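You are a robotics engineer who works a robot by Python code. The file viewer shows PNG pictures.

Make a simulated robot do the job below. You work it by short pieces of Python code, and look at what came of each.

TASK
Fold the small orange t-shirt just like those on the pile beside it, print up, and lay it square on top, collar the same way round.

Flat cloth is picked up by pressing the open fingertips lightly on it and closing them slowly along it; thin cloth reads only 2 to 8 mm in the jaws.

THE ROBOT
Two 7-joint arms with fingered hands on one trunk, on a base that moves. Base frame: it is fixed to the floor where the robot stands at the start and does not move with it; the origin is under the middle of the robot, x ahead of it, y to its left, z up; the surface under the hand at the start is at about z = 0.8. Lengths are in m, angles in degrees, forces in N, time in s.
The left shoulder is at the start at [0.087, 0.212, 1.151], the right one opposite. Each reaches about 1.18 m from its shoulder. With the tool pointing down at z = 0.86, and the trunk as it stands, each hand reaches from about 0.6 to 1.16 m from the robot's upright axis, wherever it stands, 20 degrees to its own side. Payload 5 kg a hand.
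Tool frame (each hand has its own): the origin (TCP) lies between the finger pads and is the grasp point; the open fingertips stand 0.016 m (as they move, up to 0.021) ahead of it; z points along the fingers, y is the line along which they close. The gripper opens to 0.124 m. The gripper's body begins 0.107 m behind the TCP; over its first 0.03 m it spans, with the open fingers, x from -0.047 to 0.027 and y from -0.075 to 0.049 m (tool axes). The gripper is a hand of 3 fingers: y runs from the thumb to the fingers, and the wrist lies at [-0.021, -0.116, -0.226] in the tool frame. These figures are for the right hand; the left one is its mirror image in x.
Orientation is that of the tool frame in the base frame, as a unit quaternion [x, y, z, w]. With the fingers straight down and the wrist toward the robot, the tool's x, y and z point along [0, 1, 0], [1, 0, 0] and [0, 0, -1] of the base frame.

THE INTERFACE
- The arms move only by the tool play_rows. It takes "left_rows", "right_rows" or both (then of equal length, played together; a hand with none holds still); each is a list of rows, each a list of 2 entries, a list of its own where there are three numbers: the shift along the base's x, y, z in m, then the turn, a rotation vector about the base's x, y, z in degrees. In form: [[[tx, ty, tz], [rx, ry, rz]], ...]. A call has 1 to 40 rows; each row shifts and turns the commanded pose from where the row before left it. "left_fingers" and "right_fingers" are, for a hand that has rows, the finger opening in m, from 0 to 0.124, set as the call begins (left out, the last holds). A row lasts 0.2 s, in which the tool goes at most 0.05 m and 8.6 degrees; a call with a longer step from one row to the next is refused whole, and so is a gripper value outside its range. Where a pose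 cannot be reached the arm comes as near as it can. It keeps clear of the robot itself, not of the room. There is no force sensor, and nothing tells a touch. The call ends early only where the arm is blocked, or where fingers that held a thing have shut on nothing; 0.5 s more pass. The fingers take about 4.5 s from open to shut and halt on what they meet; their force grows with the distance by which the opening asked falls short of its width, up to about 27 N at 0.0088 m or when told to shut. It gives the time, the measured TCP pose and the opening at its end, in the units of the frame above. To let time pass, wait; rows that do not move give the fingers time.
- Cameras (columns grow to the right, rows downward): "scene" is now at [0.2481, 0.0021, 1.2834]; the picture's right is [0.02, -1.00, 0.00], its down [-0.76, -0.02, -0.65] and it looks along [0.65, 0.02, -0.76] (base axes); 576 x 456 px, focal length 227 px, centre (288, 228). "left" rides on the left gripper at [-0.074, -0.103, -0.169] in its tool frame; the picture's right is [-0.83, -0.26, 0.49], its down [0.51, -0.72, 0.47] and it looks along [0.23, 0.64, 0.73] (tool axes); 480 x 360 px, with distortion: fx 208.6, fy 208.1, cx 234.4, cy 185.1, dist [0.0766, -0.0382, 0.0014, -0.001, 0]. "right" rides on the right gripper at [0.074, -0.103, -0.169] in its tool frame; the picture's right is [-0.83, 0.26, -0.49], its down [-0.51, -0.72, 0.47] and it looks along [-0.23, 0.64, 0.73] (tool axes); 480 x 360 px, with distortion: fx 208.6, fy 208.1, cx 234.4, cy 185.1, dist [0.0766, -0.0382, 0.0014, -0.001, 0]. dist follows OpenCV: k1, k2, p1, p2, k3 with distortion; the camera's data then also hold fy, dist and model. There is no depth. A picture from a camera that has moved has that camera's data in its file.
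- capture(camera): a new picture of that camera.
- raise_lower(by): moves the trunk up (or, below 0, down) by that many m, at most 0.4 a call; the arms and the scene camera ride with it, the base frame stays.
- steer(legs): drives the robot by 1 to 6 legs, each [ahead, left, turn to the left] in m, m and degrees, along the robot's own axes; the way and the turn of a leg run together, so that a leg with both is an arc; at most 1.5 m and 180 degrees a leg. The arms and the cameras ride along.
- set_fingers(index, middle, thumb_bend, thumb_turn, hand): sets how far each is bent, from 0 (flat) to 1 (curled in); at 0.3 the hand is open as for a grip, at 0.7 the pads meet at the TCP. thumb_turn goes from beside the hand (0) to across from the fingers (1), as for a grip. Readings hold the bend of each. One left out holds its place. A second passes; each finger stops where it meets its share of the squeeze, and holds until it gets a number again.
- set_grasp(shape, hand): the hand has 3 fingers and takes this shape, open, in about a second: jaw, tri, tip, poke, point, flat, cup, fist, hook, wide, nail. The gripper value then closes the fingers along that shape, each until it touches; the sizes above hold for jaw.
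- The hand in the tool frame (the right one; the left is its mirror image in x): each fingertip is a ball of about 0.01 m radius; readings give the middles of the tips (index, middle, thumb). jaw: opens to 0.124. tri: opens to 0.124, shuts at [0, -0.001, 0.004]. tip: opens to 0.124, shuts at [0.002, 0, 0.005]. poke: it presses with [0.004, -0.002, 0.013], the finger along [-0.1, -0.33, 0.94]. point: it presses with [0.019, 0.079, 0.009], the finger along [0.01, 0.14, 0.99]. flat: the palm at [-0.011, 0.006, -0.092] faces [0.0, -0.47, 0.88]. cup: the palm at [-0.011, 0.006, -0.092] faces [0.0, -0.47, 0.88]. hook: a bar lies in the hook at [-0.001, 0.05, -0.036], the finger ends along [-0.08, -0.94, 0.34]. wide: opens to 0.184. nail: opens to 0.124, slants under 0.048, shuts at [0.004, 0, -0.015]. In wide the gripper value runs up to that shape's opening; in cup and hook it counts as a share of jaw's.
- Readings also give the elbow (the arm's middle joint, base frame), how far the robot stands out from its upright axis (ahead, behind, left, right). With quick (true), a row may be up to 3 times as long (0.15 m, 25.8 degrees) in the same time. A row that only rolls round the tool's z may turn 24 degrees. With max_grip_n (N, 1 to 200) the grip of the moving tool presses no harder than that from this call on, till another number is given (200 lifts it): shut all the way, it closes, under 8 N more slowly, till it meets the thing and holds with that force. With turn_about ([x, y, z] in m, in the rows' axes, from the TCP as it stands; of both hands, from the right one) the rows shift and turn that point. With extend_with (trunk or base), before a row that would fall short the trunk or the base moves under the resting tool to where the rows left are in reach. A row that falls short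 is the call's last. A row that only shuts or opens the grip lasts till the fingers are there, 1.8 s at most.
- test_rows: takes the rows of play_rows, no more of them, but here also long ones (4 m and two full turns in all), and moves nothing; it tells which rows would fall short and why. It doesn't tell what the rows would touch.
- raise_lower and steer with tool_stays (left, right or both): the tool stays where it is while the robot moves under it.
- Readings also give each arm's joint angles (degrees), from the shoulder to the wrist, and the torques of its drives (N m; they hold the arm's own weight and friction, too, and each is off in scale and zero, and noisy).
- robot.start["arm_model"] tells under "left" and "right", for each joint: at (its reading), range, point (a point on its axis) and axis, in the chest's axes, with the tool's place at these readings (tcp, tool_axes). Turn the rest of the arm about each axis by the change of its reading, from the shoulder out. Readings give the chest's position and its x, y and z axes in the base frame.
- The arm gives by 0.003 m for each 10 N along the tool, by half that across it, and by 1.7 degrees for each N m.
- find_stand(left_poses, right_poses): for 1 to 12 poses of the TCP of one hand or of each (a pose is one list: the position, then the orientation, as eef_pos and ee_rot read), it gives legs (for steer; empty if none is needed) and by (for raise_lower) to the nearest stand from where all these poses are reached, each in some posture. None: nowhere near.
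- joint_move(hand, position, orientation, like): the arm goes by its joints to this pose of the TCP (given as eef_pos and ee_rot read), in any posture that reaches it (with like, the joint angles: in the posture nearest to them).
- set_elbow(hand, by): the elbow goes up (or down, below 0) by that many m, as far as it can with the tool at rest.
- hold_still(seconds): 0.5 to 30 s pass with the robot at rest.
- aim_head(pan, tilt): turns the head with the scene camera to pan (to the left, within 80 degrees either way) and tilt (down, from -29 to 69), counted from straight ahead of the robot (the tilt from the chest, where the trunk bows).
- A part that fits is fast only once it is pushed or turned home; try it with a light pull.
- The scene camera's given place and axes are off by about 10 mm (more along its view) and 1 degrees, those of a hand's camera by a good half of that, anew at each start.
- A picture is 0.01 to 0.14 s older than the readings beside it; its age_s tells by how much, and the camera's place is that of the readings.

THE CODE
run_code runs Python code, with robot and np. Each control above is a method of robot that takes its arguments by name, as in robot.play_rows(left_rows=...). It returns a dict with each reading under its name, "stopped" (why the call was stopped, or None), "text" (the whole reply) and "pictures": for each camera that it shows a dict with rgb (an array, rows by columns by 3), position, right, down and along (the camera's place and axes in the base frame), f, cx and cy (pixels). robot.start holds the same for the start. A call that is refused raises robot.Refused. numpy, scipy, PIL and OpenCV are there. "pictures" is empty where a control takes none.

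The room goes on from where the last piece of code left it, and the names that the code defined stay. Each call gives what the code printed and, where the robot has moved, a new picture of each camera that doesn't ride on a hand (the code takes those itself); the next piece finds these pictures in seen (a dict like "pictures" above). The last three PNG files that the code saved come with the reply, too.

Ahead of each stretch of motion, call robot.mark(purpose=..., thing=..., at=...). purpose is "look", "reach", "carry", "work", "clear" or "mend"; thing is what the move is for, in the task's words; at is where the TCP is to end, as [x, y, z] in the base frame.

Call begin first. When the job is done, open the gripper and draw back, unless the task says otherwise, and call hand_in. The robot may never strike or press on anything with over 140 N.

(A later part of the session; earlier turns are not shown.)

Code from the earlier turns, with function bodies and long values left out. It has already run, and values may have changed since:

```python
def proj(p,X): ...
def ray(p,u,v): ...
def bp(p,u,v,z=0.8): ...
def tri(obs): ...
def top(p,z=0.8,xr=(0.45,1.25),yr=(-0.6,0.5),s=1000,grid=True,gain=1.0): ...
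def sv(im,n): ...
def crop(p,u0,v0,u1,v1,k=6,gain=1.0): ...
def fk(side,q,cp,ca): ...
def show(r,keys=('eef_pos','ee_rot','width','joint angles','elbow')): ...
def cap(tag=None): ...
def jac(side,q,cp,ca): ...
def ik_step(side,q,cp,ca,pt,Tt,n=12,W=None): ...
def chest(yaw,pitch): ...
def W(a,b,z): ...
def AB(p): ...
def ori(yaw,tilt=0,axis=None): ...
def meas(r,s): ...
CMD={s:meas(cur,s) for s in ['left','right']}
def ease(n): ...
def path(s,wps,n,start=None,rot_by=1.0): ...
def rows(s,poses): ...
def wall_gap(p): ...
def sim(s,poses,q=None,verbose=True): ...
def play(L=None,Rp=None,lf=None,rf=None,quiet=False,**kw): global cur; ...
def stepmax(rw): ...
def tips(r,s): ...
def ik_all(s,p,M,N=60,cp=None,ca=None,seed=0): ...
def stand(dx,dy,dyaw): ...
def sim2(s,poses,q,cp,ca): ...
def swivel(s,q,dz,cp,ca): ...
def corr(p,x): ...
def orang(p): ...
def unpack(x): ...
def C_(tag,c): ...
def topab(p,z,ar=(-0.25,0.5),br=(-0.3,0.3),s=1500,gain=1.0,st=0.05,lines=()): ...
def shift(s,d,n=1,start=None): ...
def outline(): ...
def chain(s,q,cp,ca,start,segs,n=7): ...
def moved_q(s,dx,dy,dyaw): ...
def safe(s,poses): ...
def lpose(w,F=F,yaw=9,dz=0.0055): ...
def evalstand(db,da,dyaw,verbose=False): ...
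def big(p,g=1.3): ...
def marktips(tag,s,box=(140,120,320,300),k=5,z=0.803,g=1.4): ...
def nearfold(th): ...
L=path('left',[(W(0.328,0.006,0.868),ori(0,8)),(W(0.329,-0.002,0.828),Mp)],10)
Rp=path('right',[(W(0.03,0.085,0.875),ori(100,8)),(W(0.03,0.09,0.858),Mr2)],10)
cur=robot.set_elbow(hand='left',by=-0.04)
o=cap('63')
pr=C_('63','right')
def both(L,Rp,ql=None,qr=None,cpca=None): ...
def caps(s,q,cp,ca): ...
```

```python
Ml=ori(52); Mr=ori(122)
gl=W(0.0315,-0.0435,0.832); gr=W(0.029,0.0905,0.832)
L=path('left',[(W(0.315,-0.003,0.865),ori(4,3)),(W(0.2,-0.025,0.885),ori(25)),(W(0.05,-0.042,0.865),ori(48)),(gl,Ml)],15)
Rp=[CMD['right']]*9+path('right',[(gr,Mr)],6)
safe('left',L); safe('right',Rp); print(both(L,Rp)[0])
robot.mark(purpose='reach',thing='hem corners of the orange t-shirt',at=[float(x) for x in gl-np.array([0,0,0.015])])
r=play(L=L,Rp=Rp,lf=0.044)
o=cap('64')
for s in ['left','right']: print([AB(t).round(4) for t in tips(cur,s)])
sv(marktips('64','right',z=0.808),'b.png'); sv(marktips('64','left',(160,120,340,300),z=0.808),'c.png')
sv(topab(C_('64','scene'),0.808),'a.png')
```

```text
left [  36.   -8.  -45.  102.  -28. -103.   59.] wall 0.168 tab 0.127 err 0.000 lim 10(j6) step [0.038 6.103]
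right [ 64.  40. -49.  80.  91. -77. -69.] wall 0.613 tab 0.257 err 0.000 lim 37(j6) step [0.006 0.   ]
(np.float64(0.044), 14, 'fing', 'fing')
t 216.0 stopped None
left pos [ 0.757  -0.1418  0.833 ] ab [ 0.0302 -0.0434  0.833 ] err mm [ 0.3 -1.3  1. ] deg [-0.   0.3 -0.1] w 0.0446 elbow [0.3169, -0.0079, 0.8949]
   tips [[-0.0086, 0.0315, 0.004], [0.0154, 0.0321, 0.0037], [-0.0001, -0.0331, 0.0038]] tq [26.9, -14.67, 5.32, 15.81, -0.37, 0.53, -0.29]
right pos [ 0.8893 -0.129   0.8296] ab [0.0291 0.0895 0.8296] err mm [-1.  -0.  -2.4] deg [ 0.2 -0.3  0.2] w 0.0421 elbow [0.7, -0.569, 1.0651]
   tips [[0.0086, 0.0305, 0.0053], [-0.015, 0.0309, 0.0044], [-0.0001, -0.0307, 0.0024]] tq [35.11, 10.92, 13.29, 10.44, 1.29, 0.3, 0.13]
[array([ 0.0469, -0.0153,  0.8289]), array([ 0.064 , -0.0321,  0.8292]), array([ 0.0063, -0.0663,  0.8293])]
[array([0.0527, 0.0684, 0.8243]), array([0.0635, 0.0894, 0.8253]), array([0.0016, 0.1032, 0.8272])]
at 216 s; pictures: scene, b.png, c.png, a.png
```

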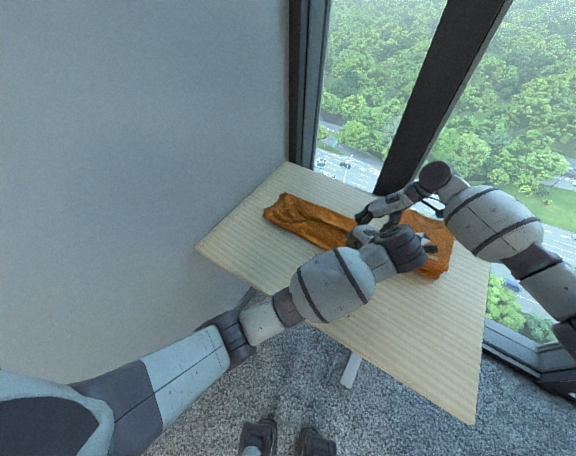

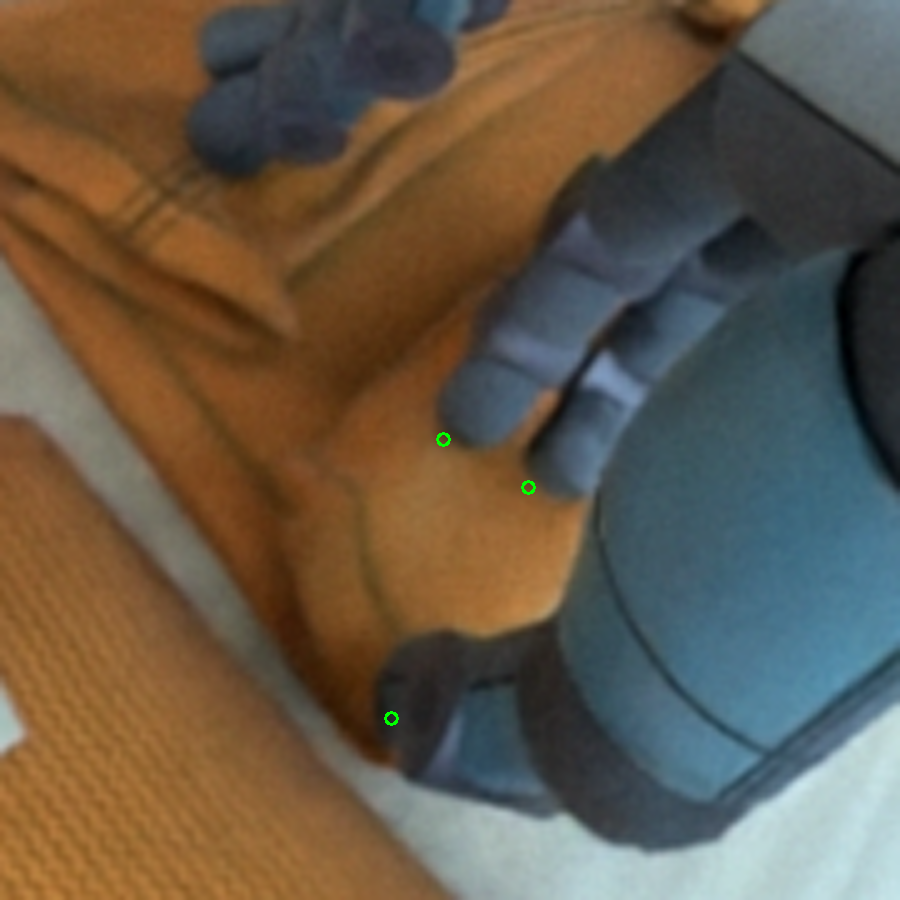

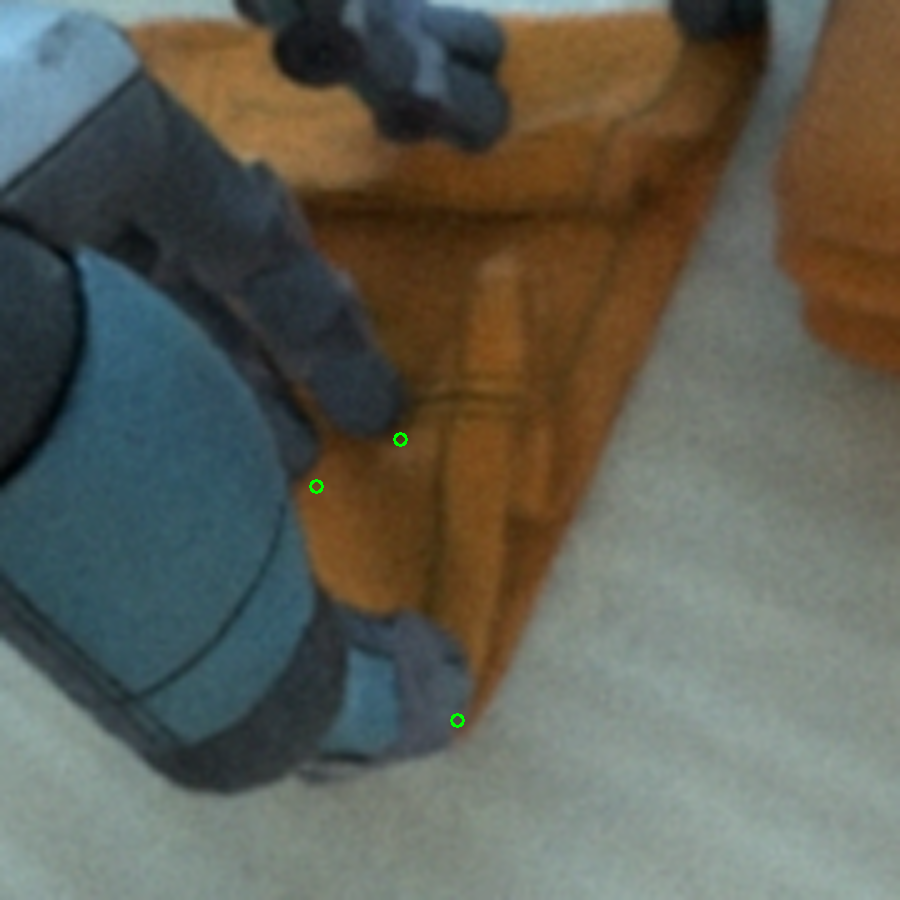

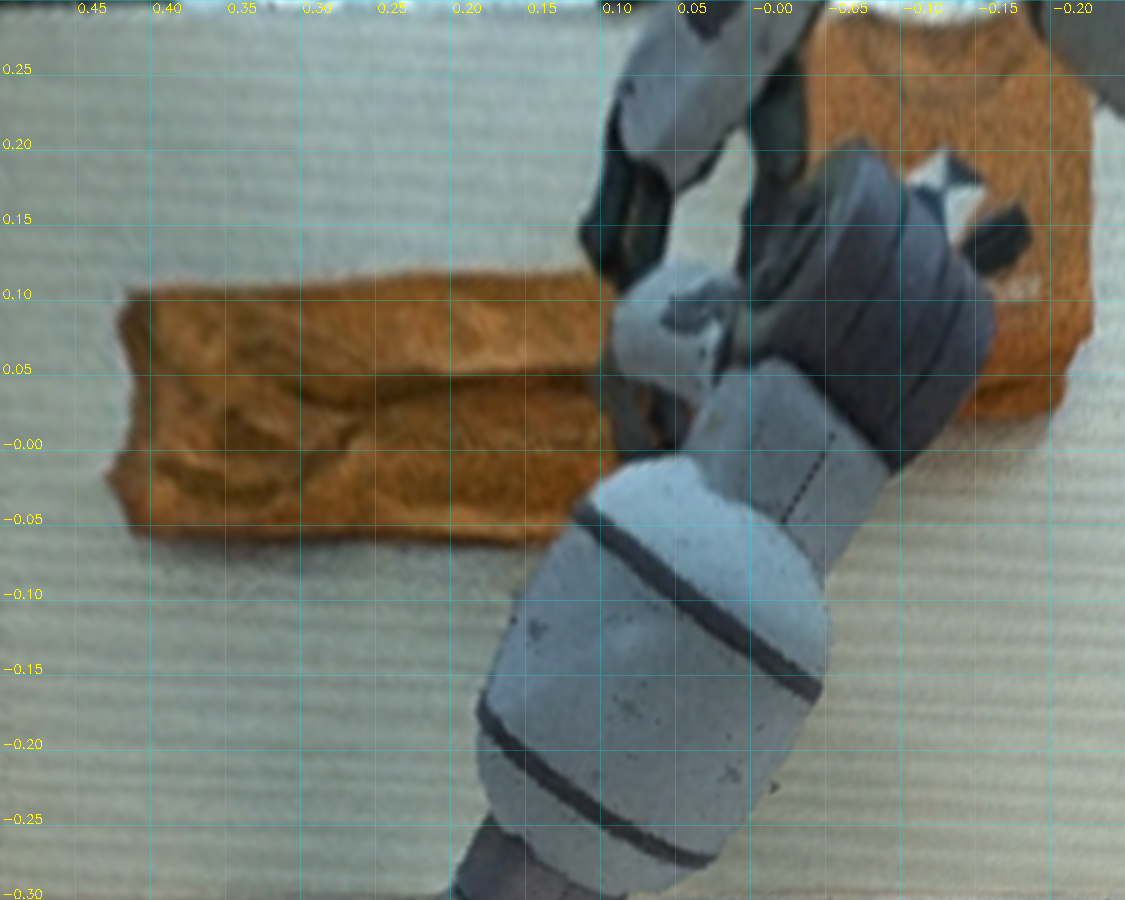

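```python
L=path('left',[(W(0.0325,-0.043,0.816),Ml)],4); Rp=path('right',[(W(0.029,0.0915,0.8165),Mr)],4)
safe('left',L)
r=play(L=L,Rp=Rp)
for s in ['left','right']: print([AB(t).round(4) for t in tips(cur,s)])
robot.mark(purpose='work',thing='pinch the hem corners of the orange t-shirt',at=[float(x) for x in CMD['left'][0]+0.02*Ml[:,1]])
L=shift('left',0.018*Ml[:,1],8); Rp=shift('right',0.018*Mr[:,1],8)
L+=[L[-1]]*2; Rp+=[Rp[-1]]*2
safe('left',L); print(both(L,Rp)[0])
r=play(L=L,Rp=Rp,lf=0.0,rf=0.0)
o=cap('65')
sv(big(o['right']),'b.png'); sv(big(o['left']),'c.png')
sv(topab(C_('65','scene'),0.808),'a.png')
```

```text
left [  44.   -0.  -55.  101.  -17. -106.   71.] wall 0.337 tab 0.113 err 0.000 lim 8(j6) step [0.006 0.   ]
t 217.3 stopped None
left pos [ 0.7574 -0.1401  0.8213] ab [ 0.0318 -0.0428  0.8213] err mm [ 0.3 -0.6  5.3] deg [ 0.3 -0.2 -0.1] w 0.0448 elbow [0.312, -0.007, 0.8919]
   tips [[-0.0077, 0.0316, 0.0045], [0.0154, 0.0321, 0.0037], [-0.0001, -0.0331, 0.0038]] tq [21.38, -12.05, 2.24, 12.09, 0.58, 0.16, -0.34]
right pos [ 0.89   -0.1291  0.8184] ab [0.0289 0.0902 0.8184] err mm [-1.3 -0.2  1.9] deg [ 0.4 -0.2  0. ] w 0.0418 elbow [0.6969, -0.5659, 1.06]
   tips [[0.009, 0.0301, 0.0052], [-0.0151, 0.0304, 0.004], [-0.0002, -0.0318, 0.0036]] tq [30.38, 11.27, 9.95, 8.86, 0.21, 0.01, 0.03]
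[array([ 0.0492, -0.0153,  0.817 ]), array([ 0.0656, -0.0315,  0.8178]), array([ 0.008 , -0.0657,  0.8173])]
[array([0.0521, 0.0689, 0.8133]), array([0.0629, 0.0905, 0.8146]), array([5.000e-04, 1.044e-01, 8.147e-01])]
left [  44.   -0.  -53.   99.  -16. -104.   70.] wall 0.332 tab 0.113 err 0.000 lim 9(j6) step [0.002 0.   ]
(np.float64(0.024), 9, 'fing', 'fing')
t 219.9 stopped None
left pos [ 0.7689 -0.1256  0.8221] ab [ 0.0451 -0.0299  0.8221] err mm [ 0.7 -0.3  6.1] deg [ 0.3 -0.2 -0.1] w 0.0 elbow [0.3191, 0.0021, 0.896]
   tips [[-0.0078, 0.0101, 0.0049], [0.0163, 0.0044, 0.006], [0.0002, -0.0089, 0.0045]] tq [20.41, -10.83, 1.87, 10.47, 1.08, 0.2, -0.29]
right pos [ 0.8802 -0.1134  0.8191] ab [0.0456 0.0821 0.8191] err mm [-1.5  0.2  2.6] deg [ 0.4 -0.5  0. ] w 0.0 elbow [0.698, -0.5578, 1.057]
   tips [[0.0112, 0.0052, 0.0066], [-0.016, 0.0049, 0.0048], [-0.0004, -0.0116, 0.0051]] tq [29.52, 10.09, 9.01, 8.39, -0.1, 0.5, -0.08]
at 220 s; pictures: scene, b.png, c.png, a.png
```

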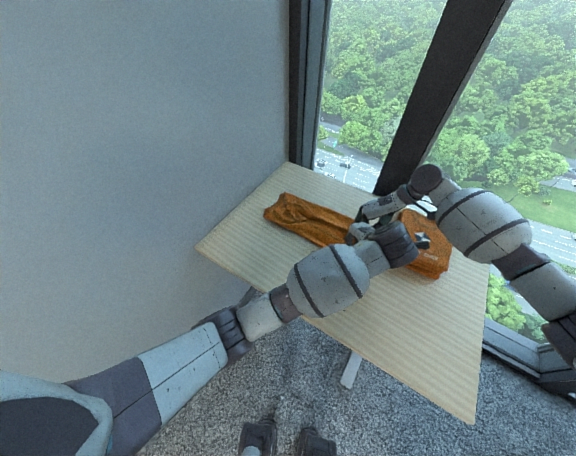

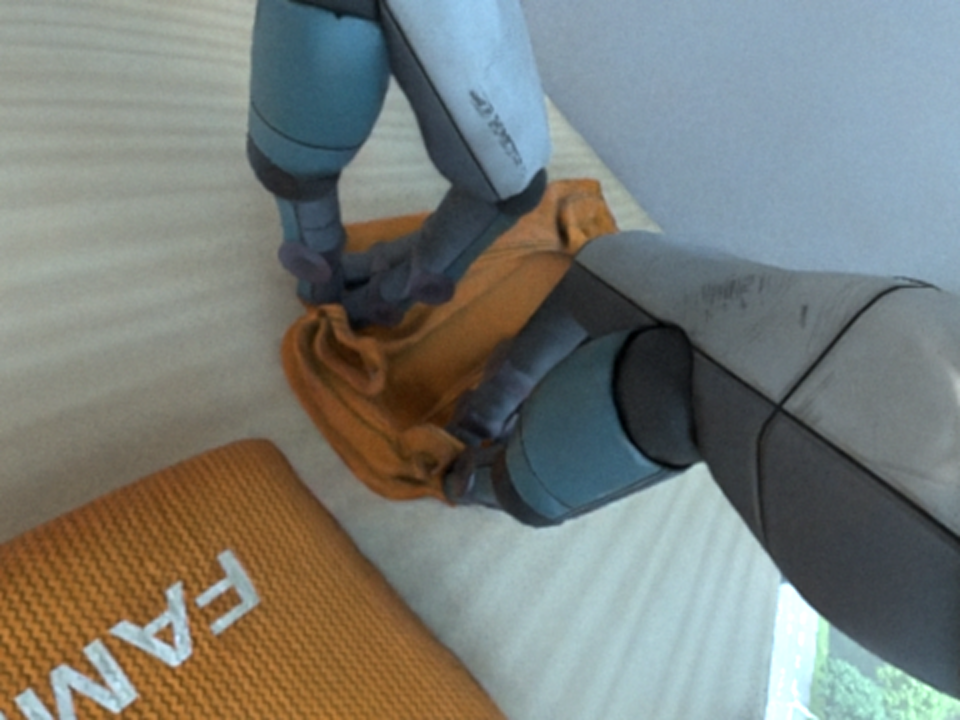

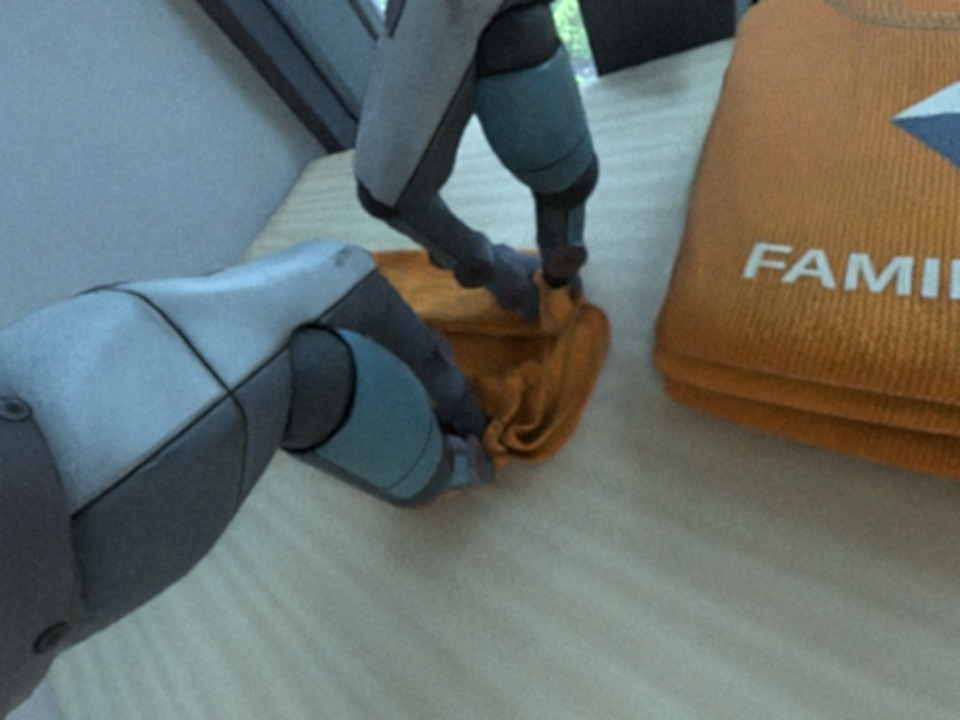

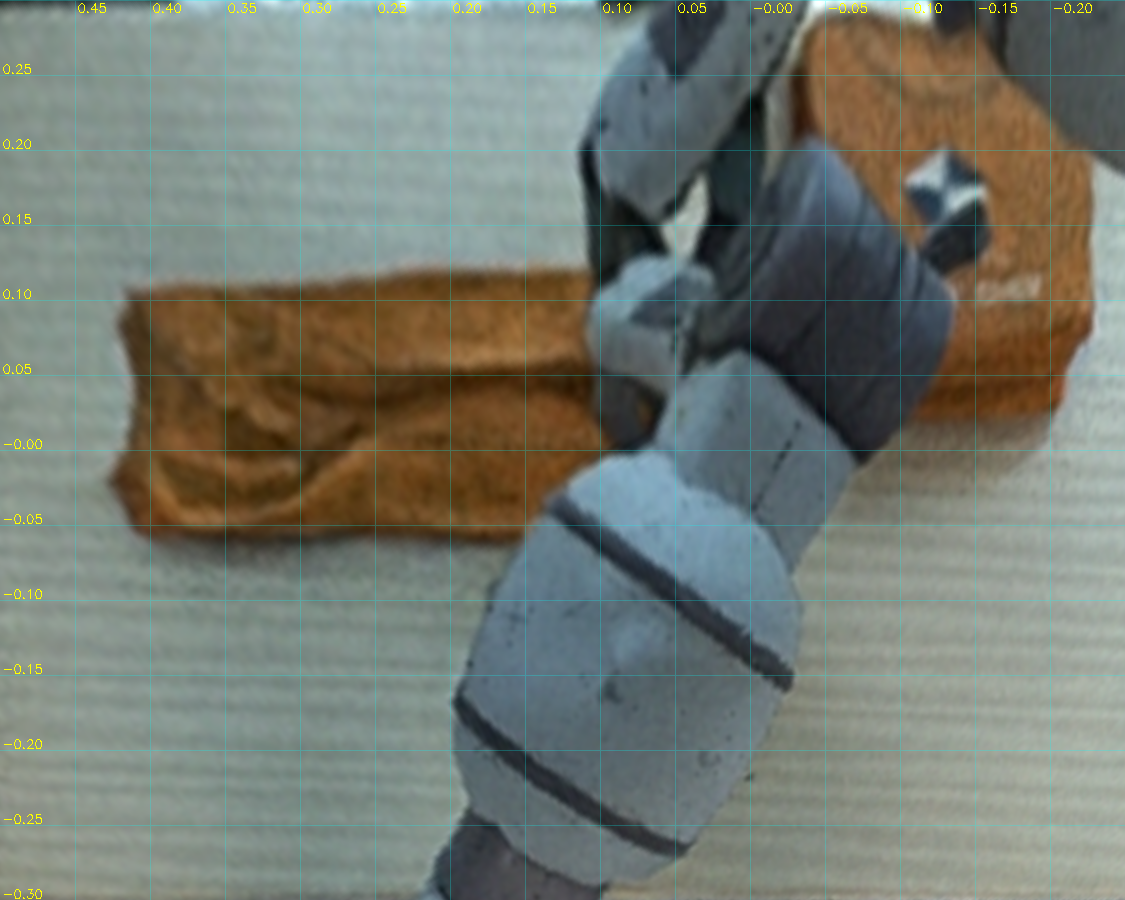

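```python
for s in ['left','right']: print(AB(CMD[s][0]))
L=path('left',[(W(0.06,-0.033,0.875),ori(50,-4)),(W(0.11,-0.034,0.925),ori(48,-8)),(W(0.18,-0.034,0.945),ori(46,-10))],11)
Rp=path('right',[(W(0.06,0.085,0.877),ori(122)),(W(0.11,0.087,0.927),ori(122,3)),(W(0.18,0.087,0.947),ori(120,4))],11)
safe('left',L); safe('right',Rp); print(both(L,Rp)[0])
robot.mark(purpose='work',thing='fold the orange t-shirt in half, hem onto collar',at=[float(x) for x in W(0.36,-0.034,0.85)])
r=play(L=L,Rp=Rp)
o=cap('66')
sv(big(o['right']),'b.png'); sv(big(o['left']),'c.png')
sv(topab(C_('66','scene'),0.808),'a.png')
```

```text
[ 0.0454 -0.0305  0.816 ]
[0.0452 0.0836 0.8165]
left [  48.   13.  -44.  117.   -7. -102.   61.] wall 0.218 tab 0.117 err 0.000 lim 8(j6) step [0.03  1.766]
right [ 76.  28. -51.  75.  90. -82. -55.] wall 0.466 tab 0.247 err 0.000 lim 32(j6) step [0.03  1.187]
(np.float64(0.024), 0, 'fing', 'fing')
t 222.8 stopped None
left pos [0.7505 0.0081 0.9464] ab [ 0.18   -0.0342  0.9464] err mm [-0.2 -0.1  1.4] deg [-0.1  0.4  0.1] w 0.0 elbow [0.2859, 0.109, 0.9172]
   tips [[-0.0121, 0.0079, 0.0049], [0.016, 0.0002, 0.0052], [-0.0007, -0.0079, 0.0044]] tq [29.08, -5.14, 6.18, 11.69, -0.45, 1.14, -0.12]
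right pos [0.8703 0.0209 0.9454] ab [0.1802 0.0863 0.9454] err mm [-0.7  0.1 -1.6] deg [ 0.1 -0.5  0.4] w 0.0 elbow [0.7359, -0.443, 1.0989]
   tips [[0.0087, 0.0056, 0.0063], [-0.016, 0.0049, 0.0048], [-0.0015, -0.0118, 0.0049]] tq [41.36, 3.95, 12.89, 11.04, 1.22, 0.66, 0.09]
at 223 s; pictures: scene, b.png, c.png, a.png
```

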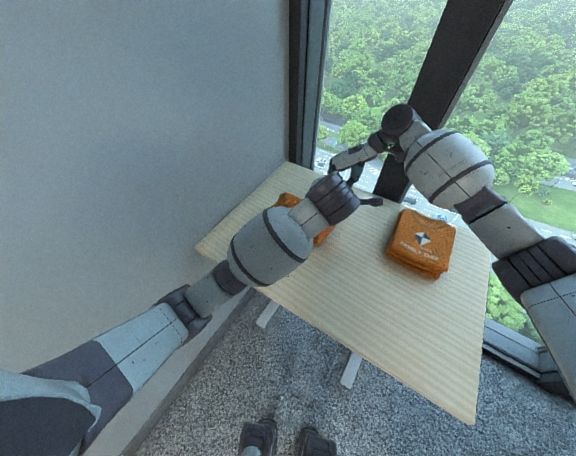

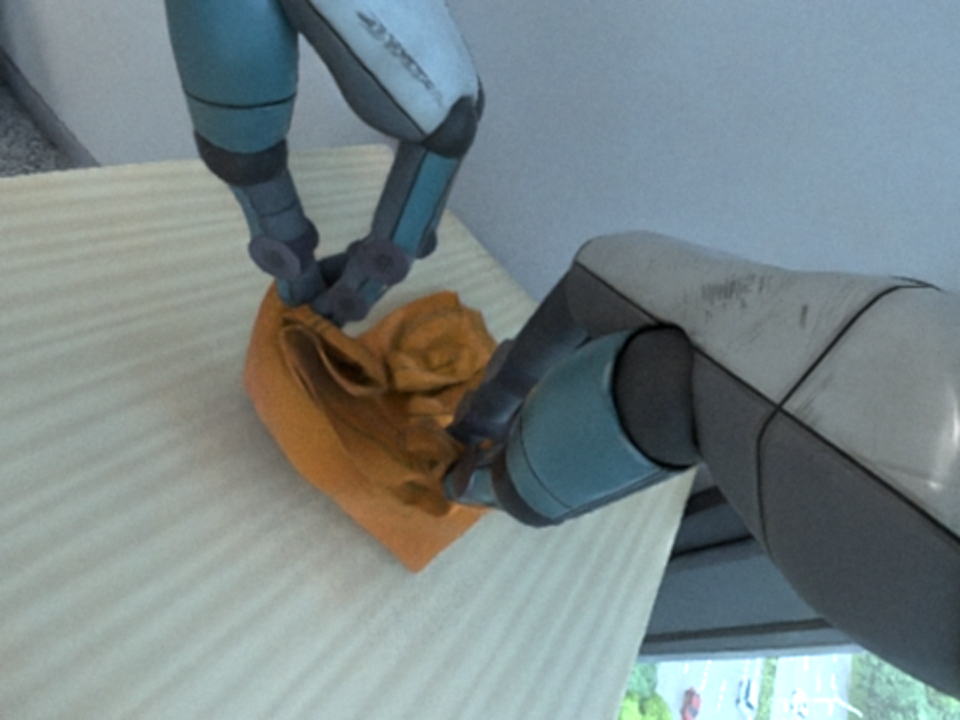

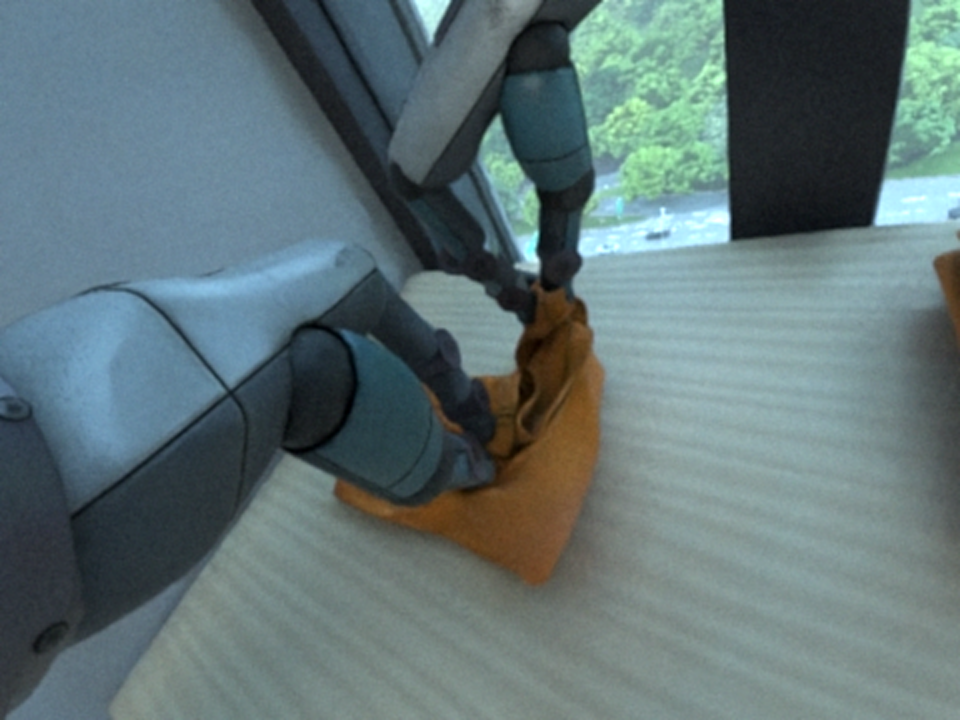

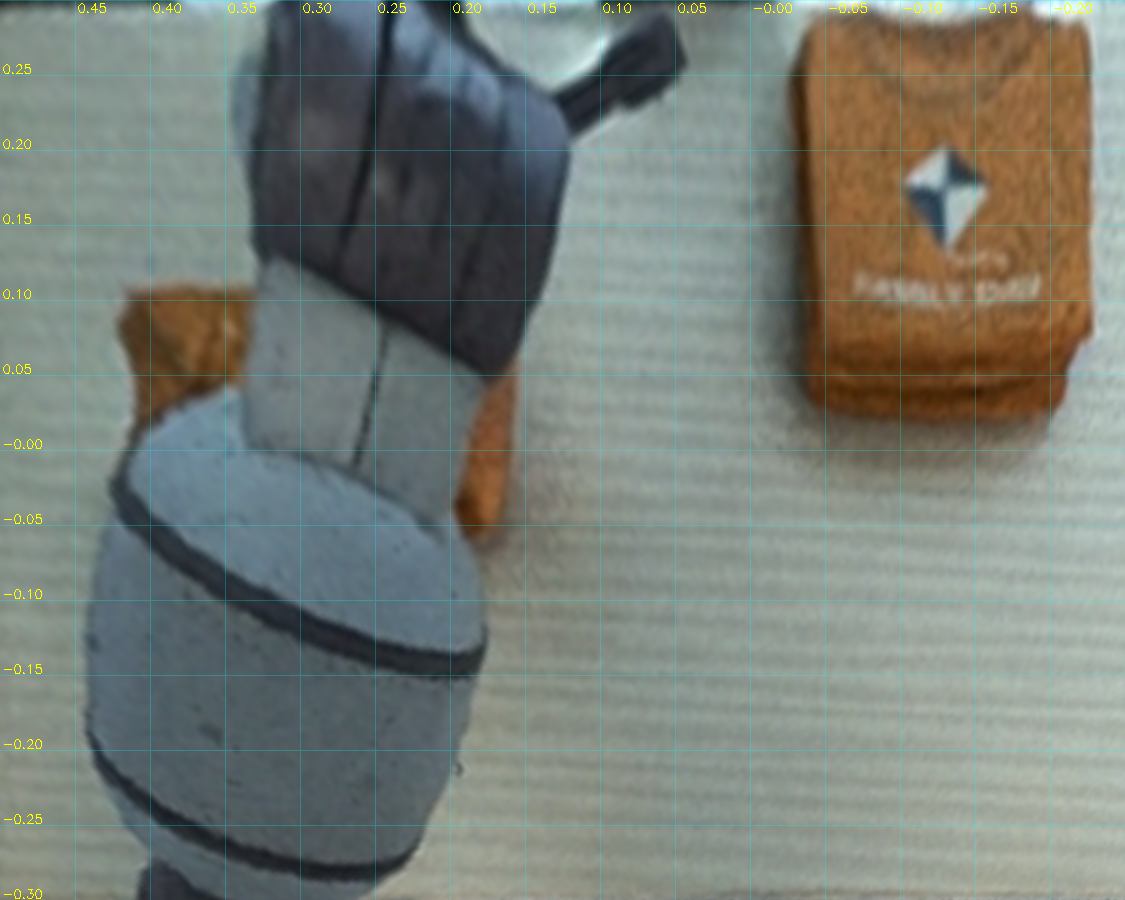

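```python
pr,pl=C_('66','right'),C_('66','left')
print(AB(bp(pl,268.5,291.5,0.81)),AB(bp(pr,208.5,286,0.81)))
L=path('left',[(W(0.255,-0.041,0.937),ori(46,-10)),(W(0.315,-0.044,0.90),ori(44,-8))],9)
Rp=path('right',[(W(0.255,0.094,0.939),ori(118,4)),(W(0.315,0.097,0.902),ori(116,4))],9)
safe('left',L); safe('right',Rp); print(both(L,Rp)[0])
r=play(L=L,Rp=Rp)
o=cap('67')
sv(big(o['right']),'b.png'); sv(big(o['left']),'c.png')
sv(topab(C_('67','scene'),0.808),'a.png')
```

```text
[ 0.1775 -0.0568  0.81  ] [0.1759 0.1236 0.81  ]
left [ 44.  24. -35. 114.   3. -90.  55.] wall 0.143 tab 0.183 err 0.000 lim 13(j6) step [0.023 0.925]
right [ 80.  12. -55.  56.  85. -75. -56.] wall 0.335 tab 0.301 err 0.000 lim 33(j6) step [0.023 0.66 ]
(np.float64(0.058), 0, 'fing', 'fing')
t 228.0 stopped None
left pos [0.7268 0.1412 0.9013] ab [ 0.3148 -0.0438  0.9013] err mm [ 0.2 -0.2  1.3] deg [ 0.2  0.1 -0.1] w 0.0 elbow [0.2079, 0.179, 0.9289]
   tips [[-0.0121, 0.0079, 0.0049], [0.016, 0.0002, 0.0052], [-0.0007, -0.0079, 0.0044]] tq [28.18, 3.6, 9.8, 13.56, -0.43, 1.11, -0.12]
right pos [0.8665 0.156  0.9004] ab [0.3149 0.0966 0.9004] err mm [-0.3 -0.1 -1.6] deg [ 0.  -0.2  0.4] w 0.0 elbow [0.716, -0.3119, 1.108]
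   tips [[0.0087, 0.0056, 0.0063], [-0.016, 0.0049, 0.0048], [0.0002, -0.0114, 0.0055]] tq [45.0, -1.63, 10.56, 12.33, 1.21, 0.62, 0.18]
at 228 s; pictures: scene, b.png, c.png, a.png
```

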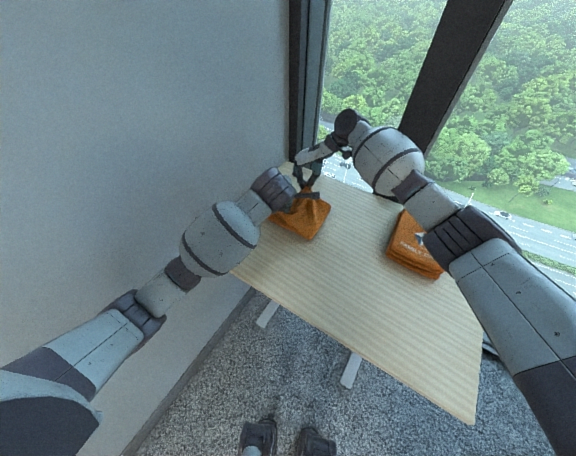

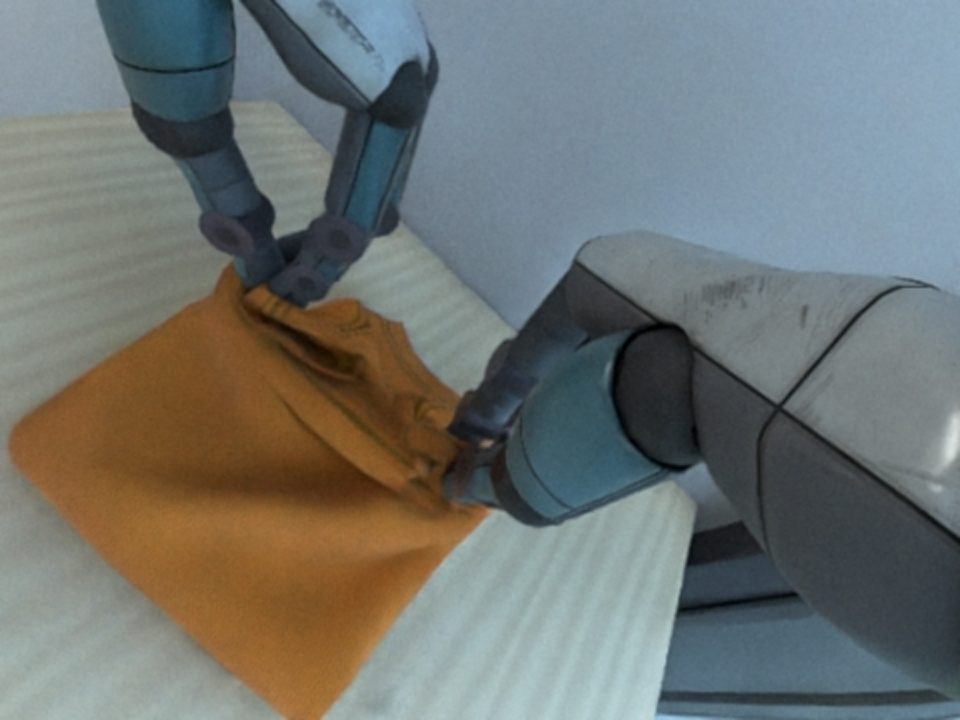

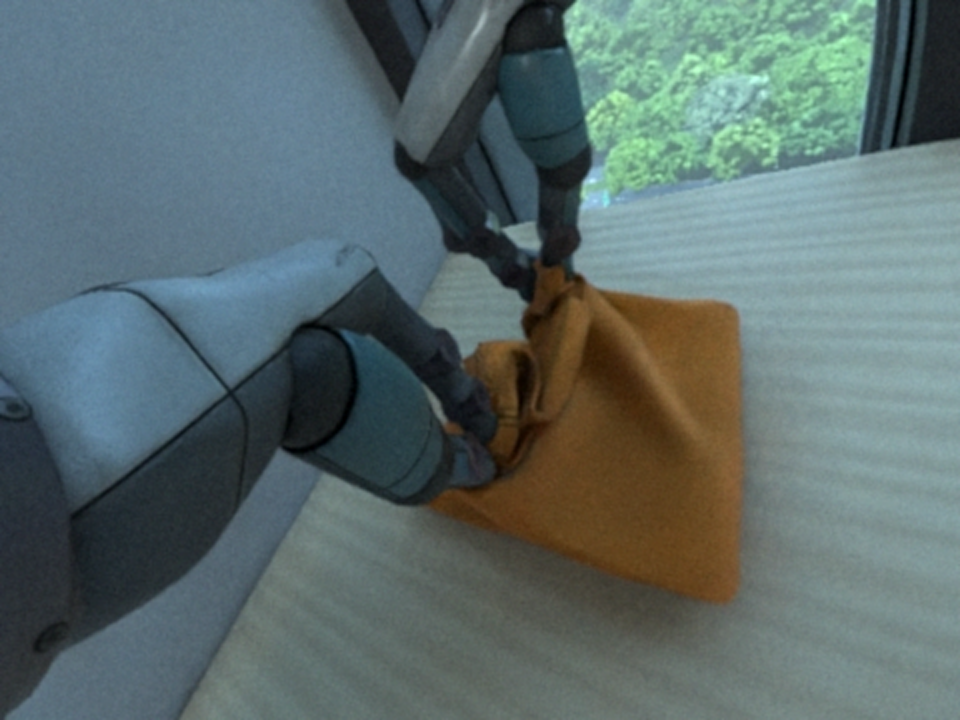

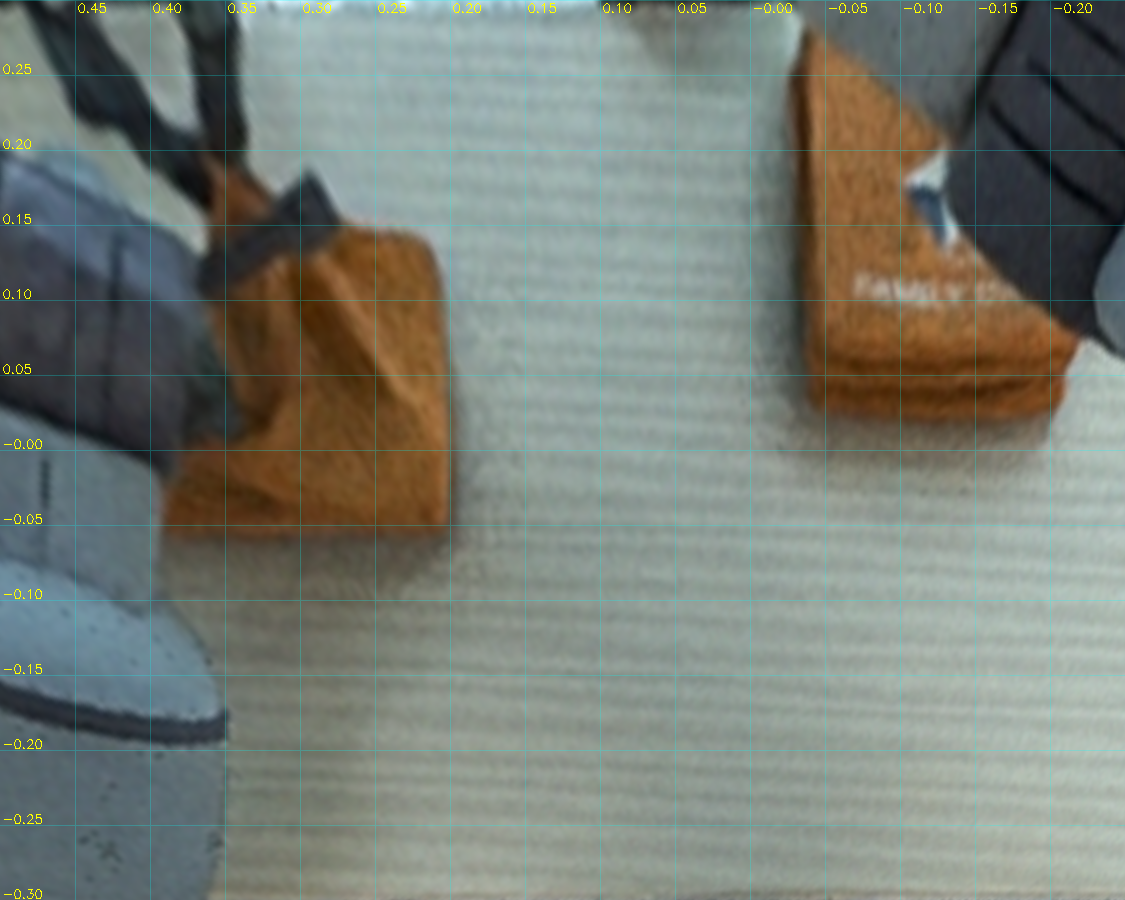

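```python
pr,pl,ps=C_('67','right'),C_('67','left'),C_('67','scene')
print('neck',AB(bp(pr,201.5,161,0.803)))
X,e=tri([(pr,5,222),(pl,366,298)]); print('near corner',AB(X),e)
X,e=tri([(pl,367,154),(ps,331,206)]); print('far corner',AB(X),e)
for uv in [(371,200),(371,250),(370,285)]: print([AB(bp(pl,uv[0],uv[1],z)).round(3) for z in (0.81,0.82,0.83)])
for uv in [(30,260),(80,305),(130,345)]: print([AB(bp(pr,uv[0],uv[1],z)).round(3) for z in (0.81,0.82,0.83)])
print(AB(pr['position']),AB(pl['position']),AB(ps['position']))
```

```text
neck [ 0.4313 -0.0129  0.803 ]
near corner [ 0.2023 -0.0552  0.8259] [array([ 0.7, -0.4]), array([0.6, 0.2])]
far corner [0.2135 0.1351 0.8103] [array([ 0. , -0.2]), array([-0. ,  0.1])]
[array([0.205, 0.059, 0.81 ]), array([0.204, 0.052, 0.82 ]), array([0.204, 0.046, 0.83 ])]
[array([ 0.202, -0.004,  0.81 ]), array([ 0.201, -0.008,  0.82 ]), array([ 0.201, -0.012,  0.83 ])]
[array([ 0.201, -0.039,  0.81 ]), array([ 0.201, -0.042,  0.82 ]), array([ 0.2  , -0.044,  0.83 ])]
[array([ 0.197, -0.02 ,  0.81 ]), array([ 0.197, -0.016,  0.82 ]), array([ 0.197, -0.013,  0.83 ])]
[array([0.2 , 0.04, 0.81]), array([0.2  , 0.042, 0.82 ]), array([0.2  , 0.043, 0.83 ])]
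[array([0.206, 0.098, 0.81 ]), array([0.206, 0.097, 0.82 ]), array([0.205, 0.096, 0.83 ])]
[0.1943 0.0732 1.0688] [ 0.1908 -0.1078  1.0644] [ 0.0212 -0.4907  1.4654]
at 228 s; pictures: none, as the robot has not moved
```

```python
L=path('left',[(W(0.340,-0.046,0.876),ori(44,-6)),(W(0.352,-0.048,0.850),ori(44,-4))],6)
Rp=path('right',[(W(0.337,0.098,0.878),ori(116,3)),(W(0.346,0.099,0.852),ori(116,2))],6)
safe('left',L); safe('right',Rp); print(both(L,Rp)[0])
r=play(L=L,Rp=Rp)
o=cap('68')
sv(big(o['right']),'b.png'); sv(big(o['left']),'c.png')
sv(topab(C_('68','scene'),0.815),'a.png')
```

```text
left [ 43.  26. -35. 109.   6. -86.  53.] wall 0.132 tab 0.189 err 0.000 lim 25(j6) step [0.015 1.028]
right [ 80.   8. -56.  47.  83. -71. -61.] wall 0.304 tab 0.275 err 0.000 lim 31(j2) step [0.014 0.511]
(np.float64(0.068), 5, 'fing', 'fing')
t 232.6 stopped None
left pos [0.7195 0.1769 0.8519] ab [ 0.3511 -0.0474  0.8519] err mm [ 0.7 -0.9  1.9] deg [ 0.2  0.2 -0. ] w 0.0 elbow [0.1929, 0.1851, 0.929]
   tips [[-0.0121, 0.0079, 0.0049], [0.016, 0.0002, 0.0052], [-0.0007, -0.0079, 0.0044]] tq [27.98, 5.93, 10.77, 13.83, -0.23, 0.92, -0.22]
right pos [0.8647 0.1869 0.8507] ab [0.3458 0.0981 0.8507] err mm [-0.9 -0.3 -1.3] deg [ 0.1 -0.1  0.1] w 0.0 elbow [0.6969, -0.276, 1.0991]
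   tips [[0.0075, 0.0074, 0.0065], [-0.0155, 0.0054, 0.0038], [0.0002, -0.0114, 0.0055]] tq [45.31, -2.49, 8.68, 12.39, 0.98, 0.66, 0.12]
at 233 s; pictures: scene, b.png, c.png, a.png
```

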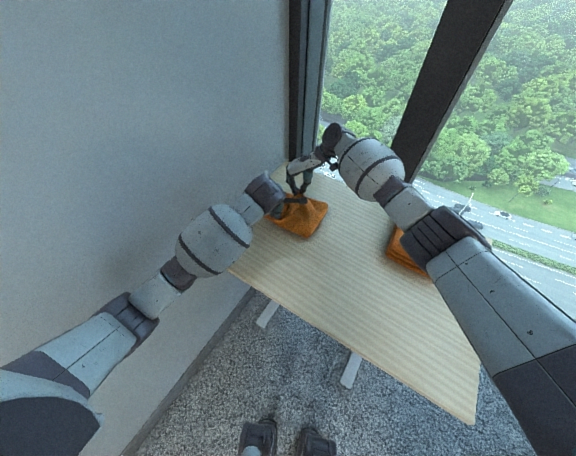

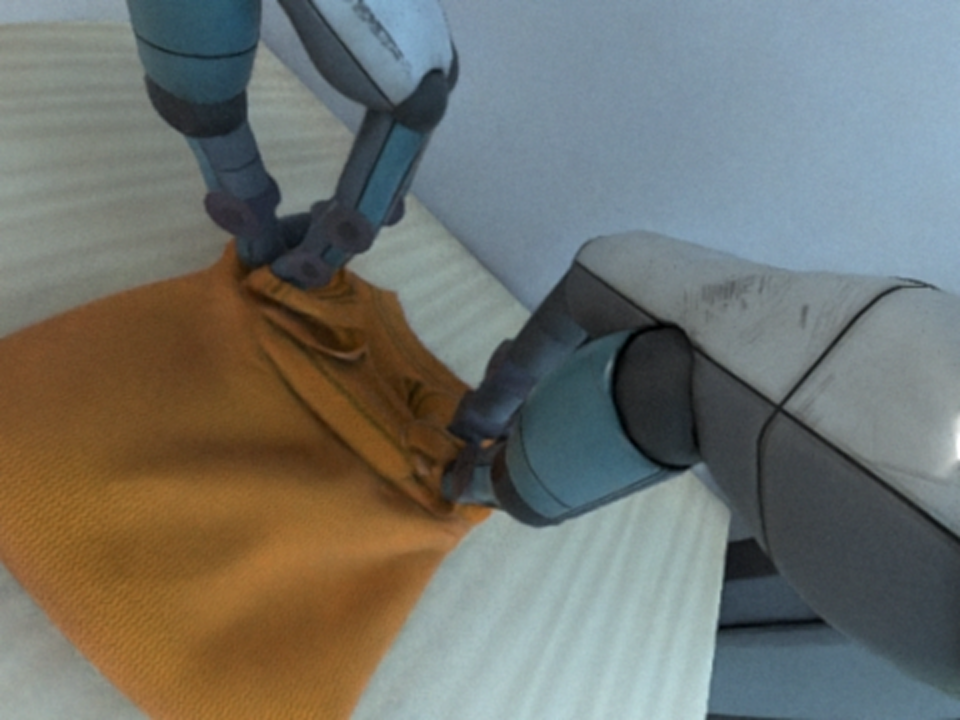

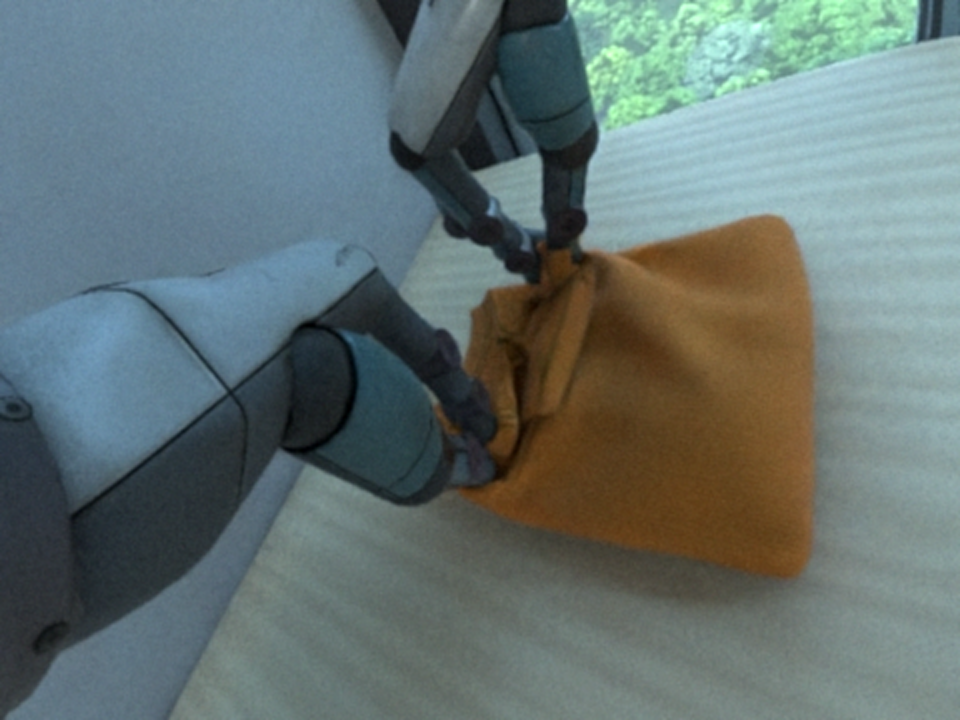

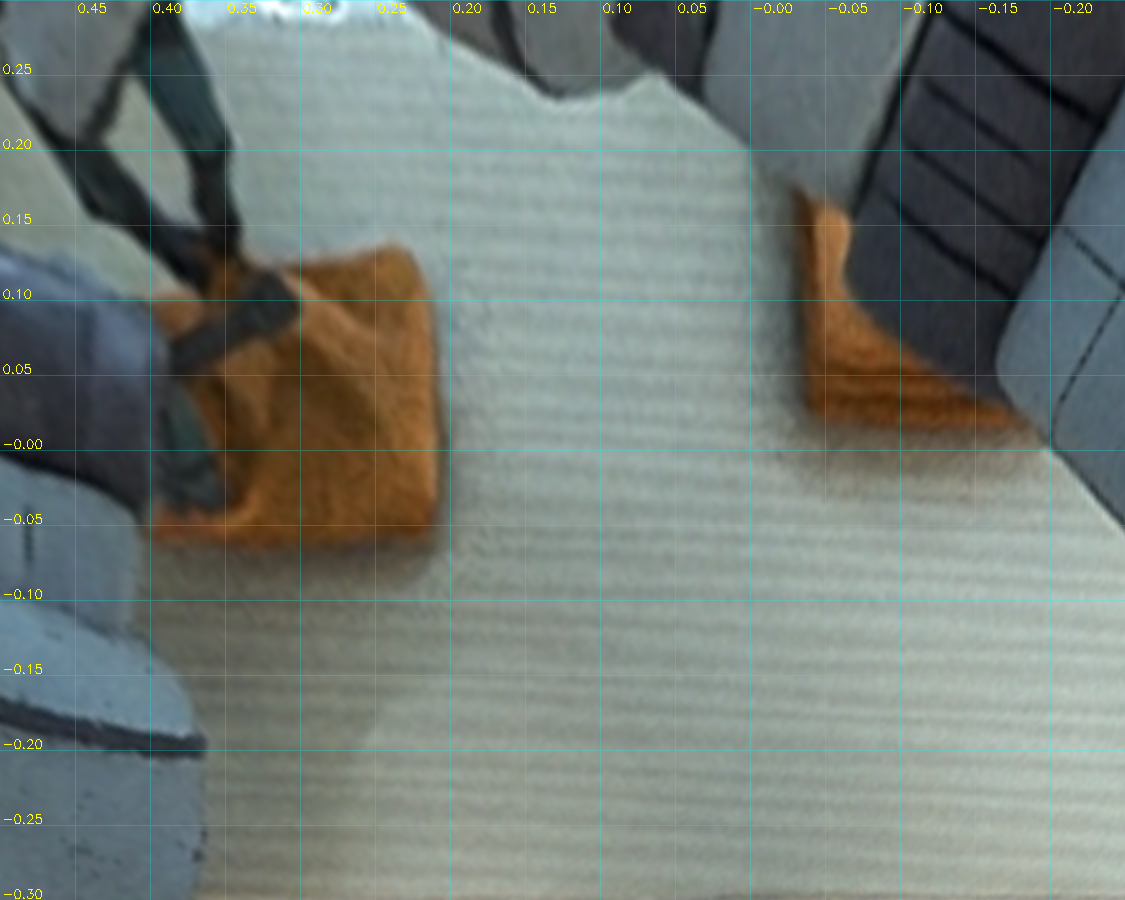

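```python
robot.mark(purpose='clear',thing='hem of the orange t-shirt',at=[float(x) for x in W(0.32,-0.05,0.90)])
L=shift('left',np.array([0,0,-0.004]),4); Rp=shift('right',np.array([0,0,-0.004]),4)
L+=path('left',[(W(0.352,-0.048,0.875),ori(44,-4)),(W(0.325,-0.045,0.90),ori(35,-4))],6,start=L[-1])
Rp+=path('right',[(W(0.346,0.099,0.877),ori(116,2)),(W(0.315,0.085,0.90),ori(104,2))],6,start=Rp[-1])
safe('left',L); safe('right',Rp); print(both(L,Rp)[0])
r=play(L=L,Rp=Rp,lf=0.022,rf=0.022)
o=cap('69')
sv(big(o['right']),'b.png'); sv(big(o['left']),'c.png')
sv(topab(C_('69','scene'),0.815),'a.png')
```

```text
left [ 46.  27. -35. 113.  11. -88.  46.] wall 0.122 tab 0.186 err 0.000 lim 26(j6) step [0.015 3.869]
right [ 77.  16. -56.  67.  77. -69. -39.] wall 0.304 tab 0.271 err 0.000 lim 30(j2) step [0.016 4.889]
(np.float64(0.05), 9, 'fing', 'fing')
t 235.6 stopped None
left pos [0.7248 0.1516 0.9015] ab [ 0.3254 -0.0447  0.9015] err mm [0.2 0.4 1.5] deg [0.1 0.2 0.1] w 0.0235 elbow [0.2081, 0.2001, 0.9441]
   tips [[-0.0078, 0.02, 0.0042], [0.0159, 0.0211, 0.0039], [0.0001, -0.0223, 0.003]] tq [29.49, 3.76, 10.96, 12.55, -0.23, 0.9, 0.04]
right pos [0.8539 0.1556 0.8981] ab [0.3158 0.0841 0.8981] err mm [-1.   0.7 -1.9] deg [ 0.1 -0.4 -0.1] w 0.0211 elbow [0.718, -0.35, 1.089]
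   tips [[0.0077, 0.0208, 0.0049], [-0.0158, 0.0205, 0.0045], [-0.0001, -0.0219, 0.0041]] tq [43.43, -0.15, 12.23, 11.57, 1.07, 0.79, 0.14]
at 236 s; pictures: scene, b.png, c.png, a.png
```

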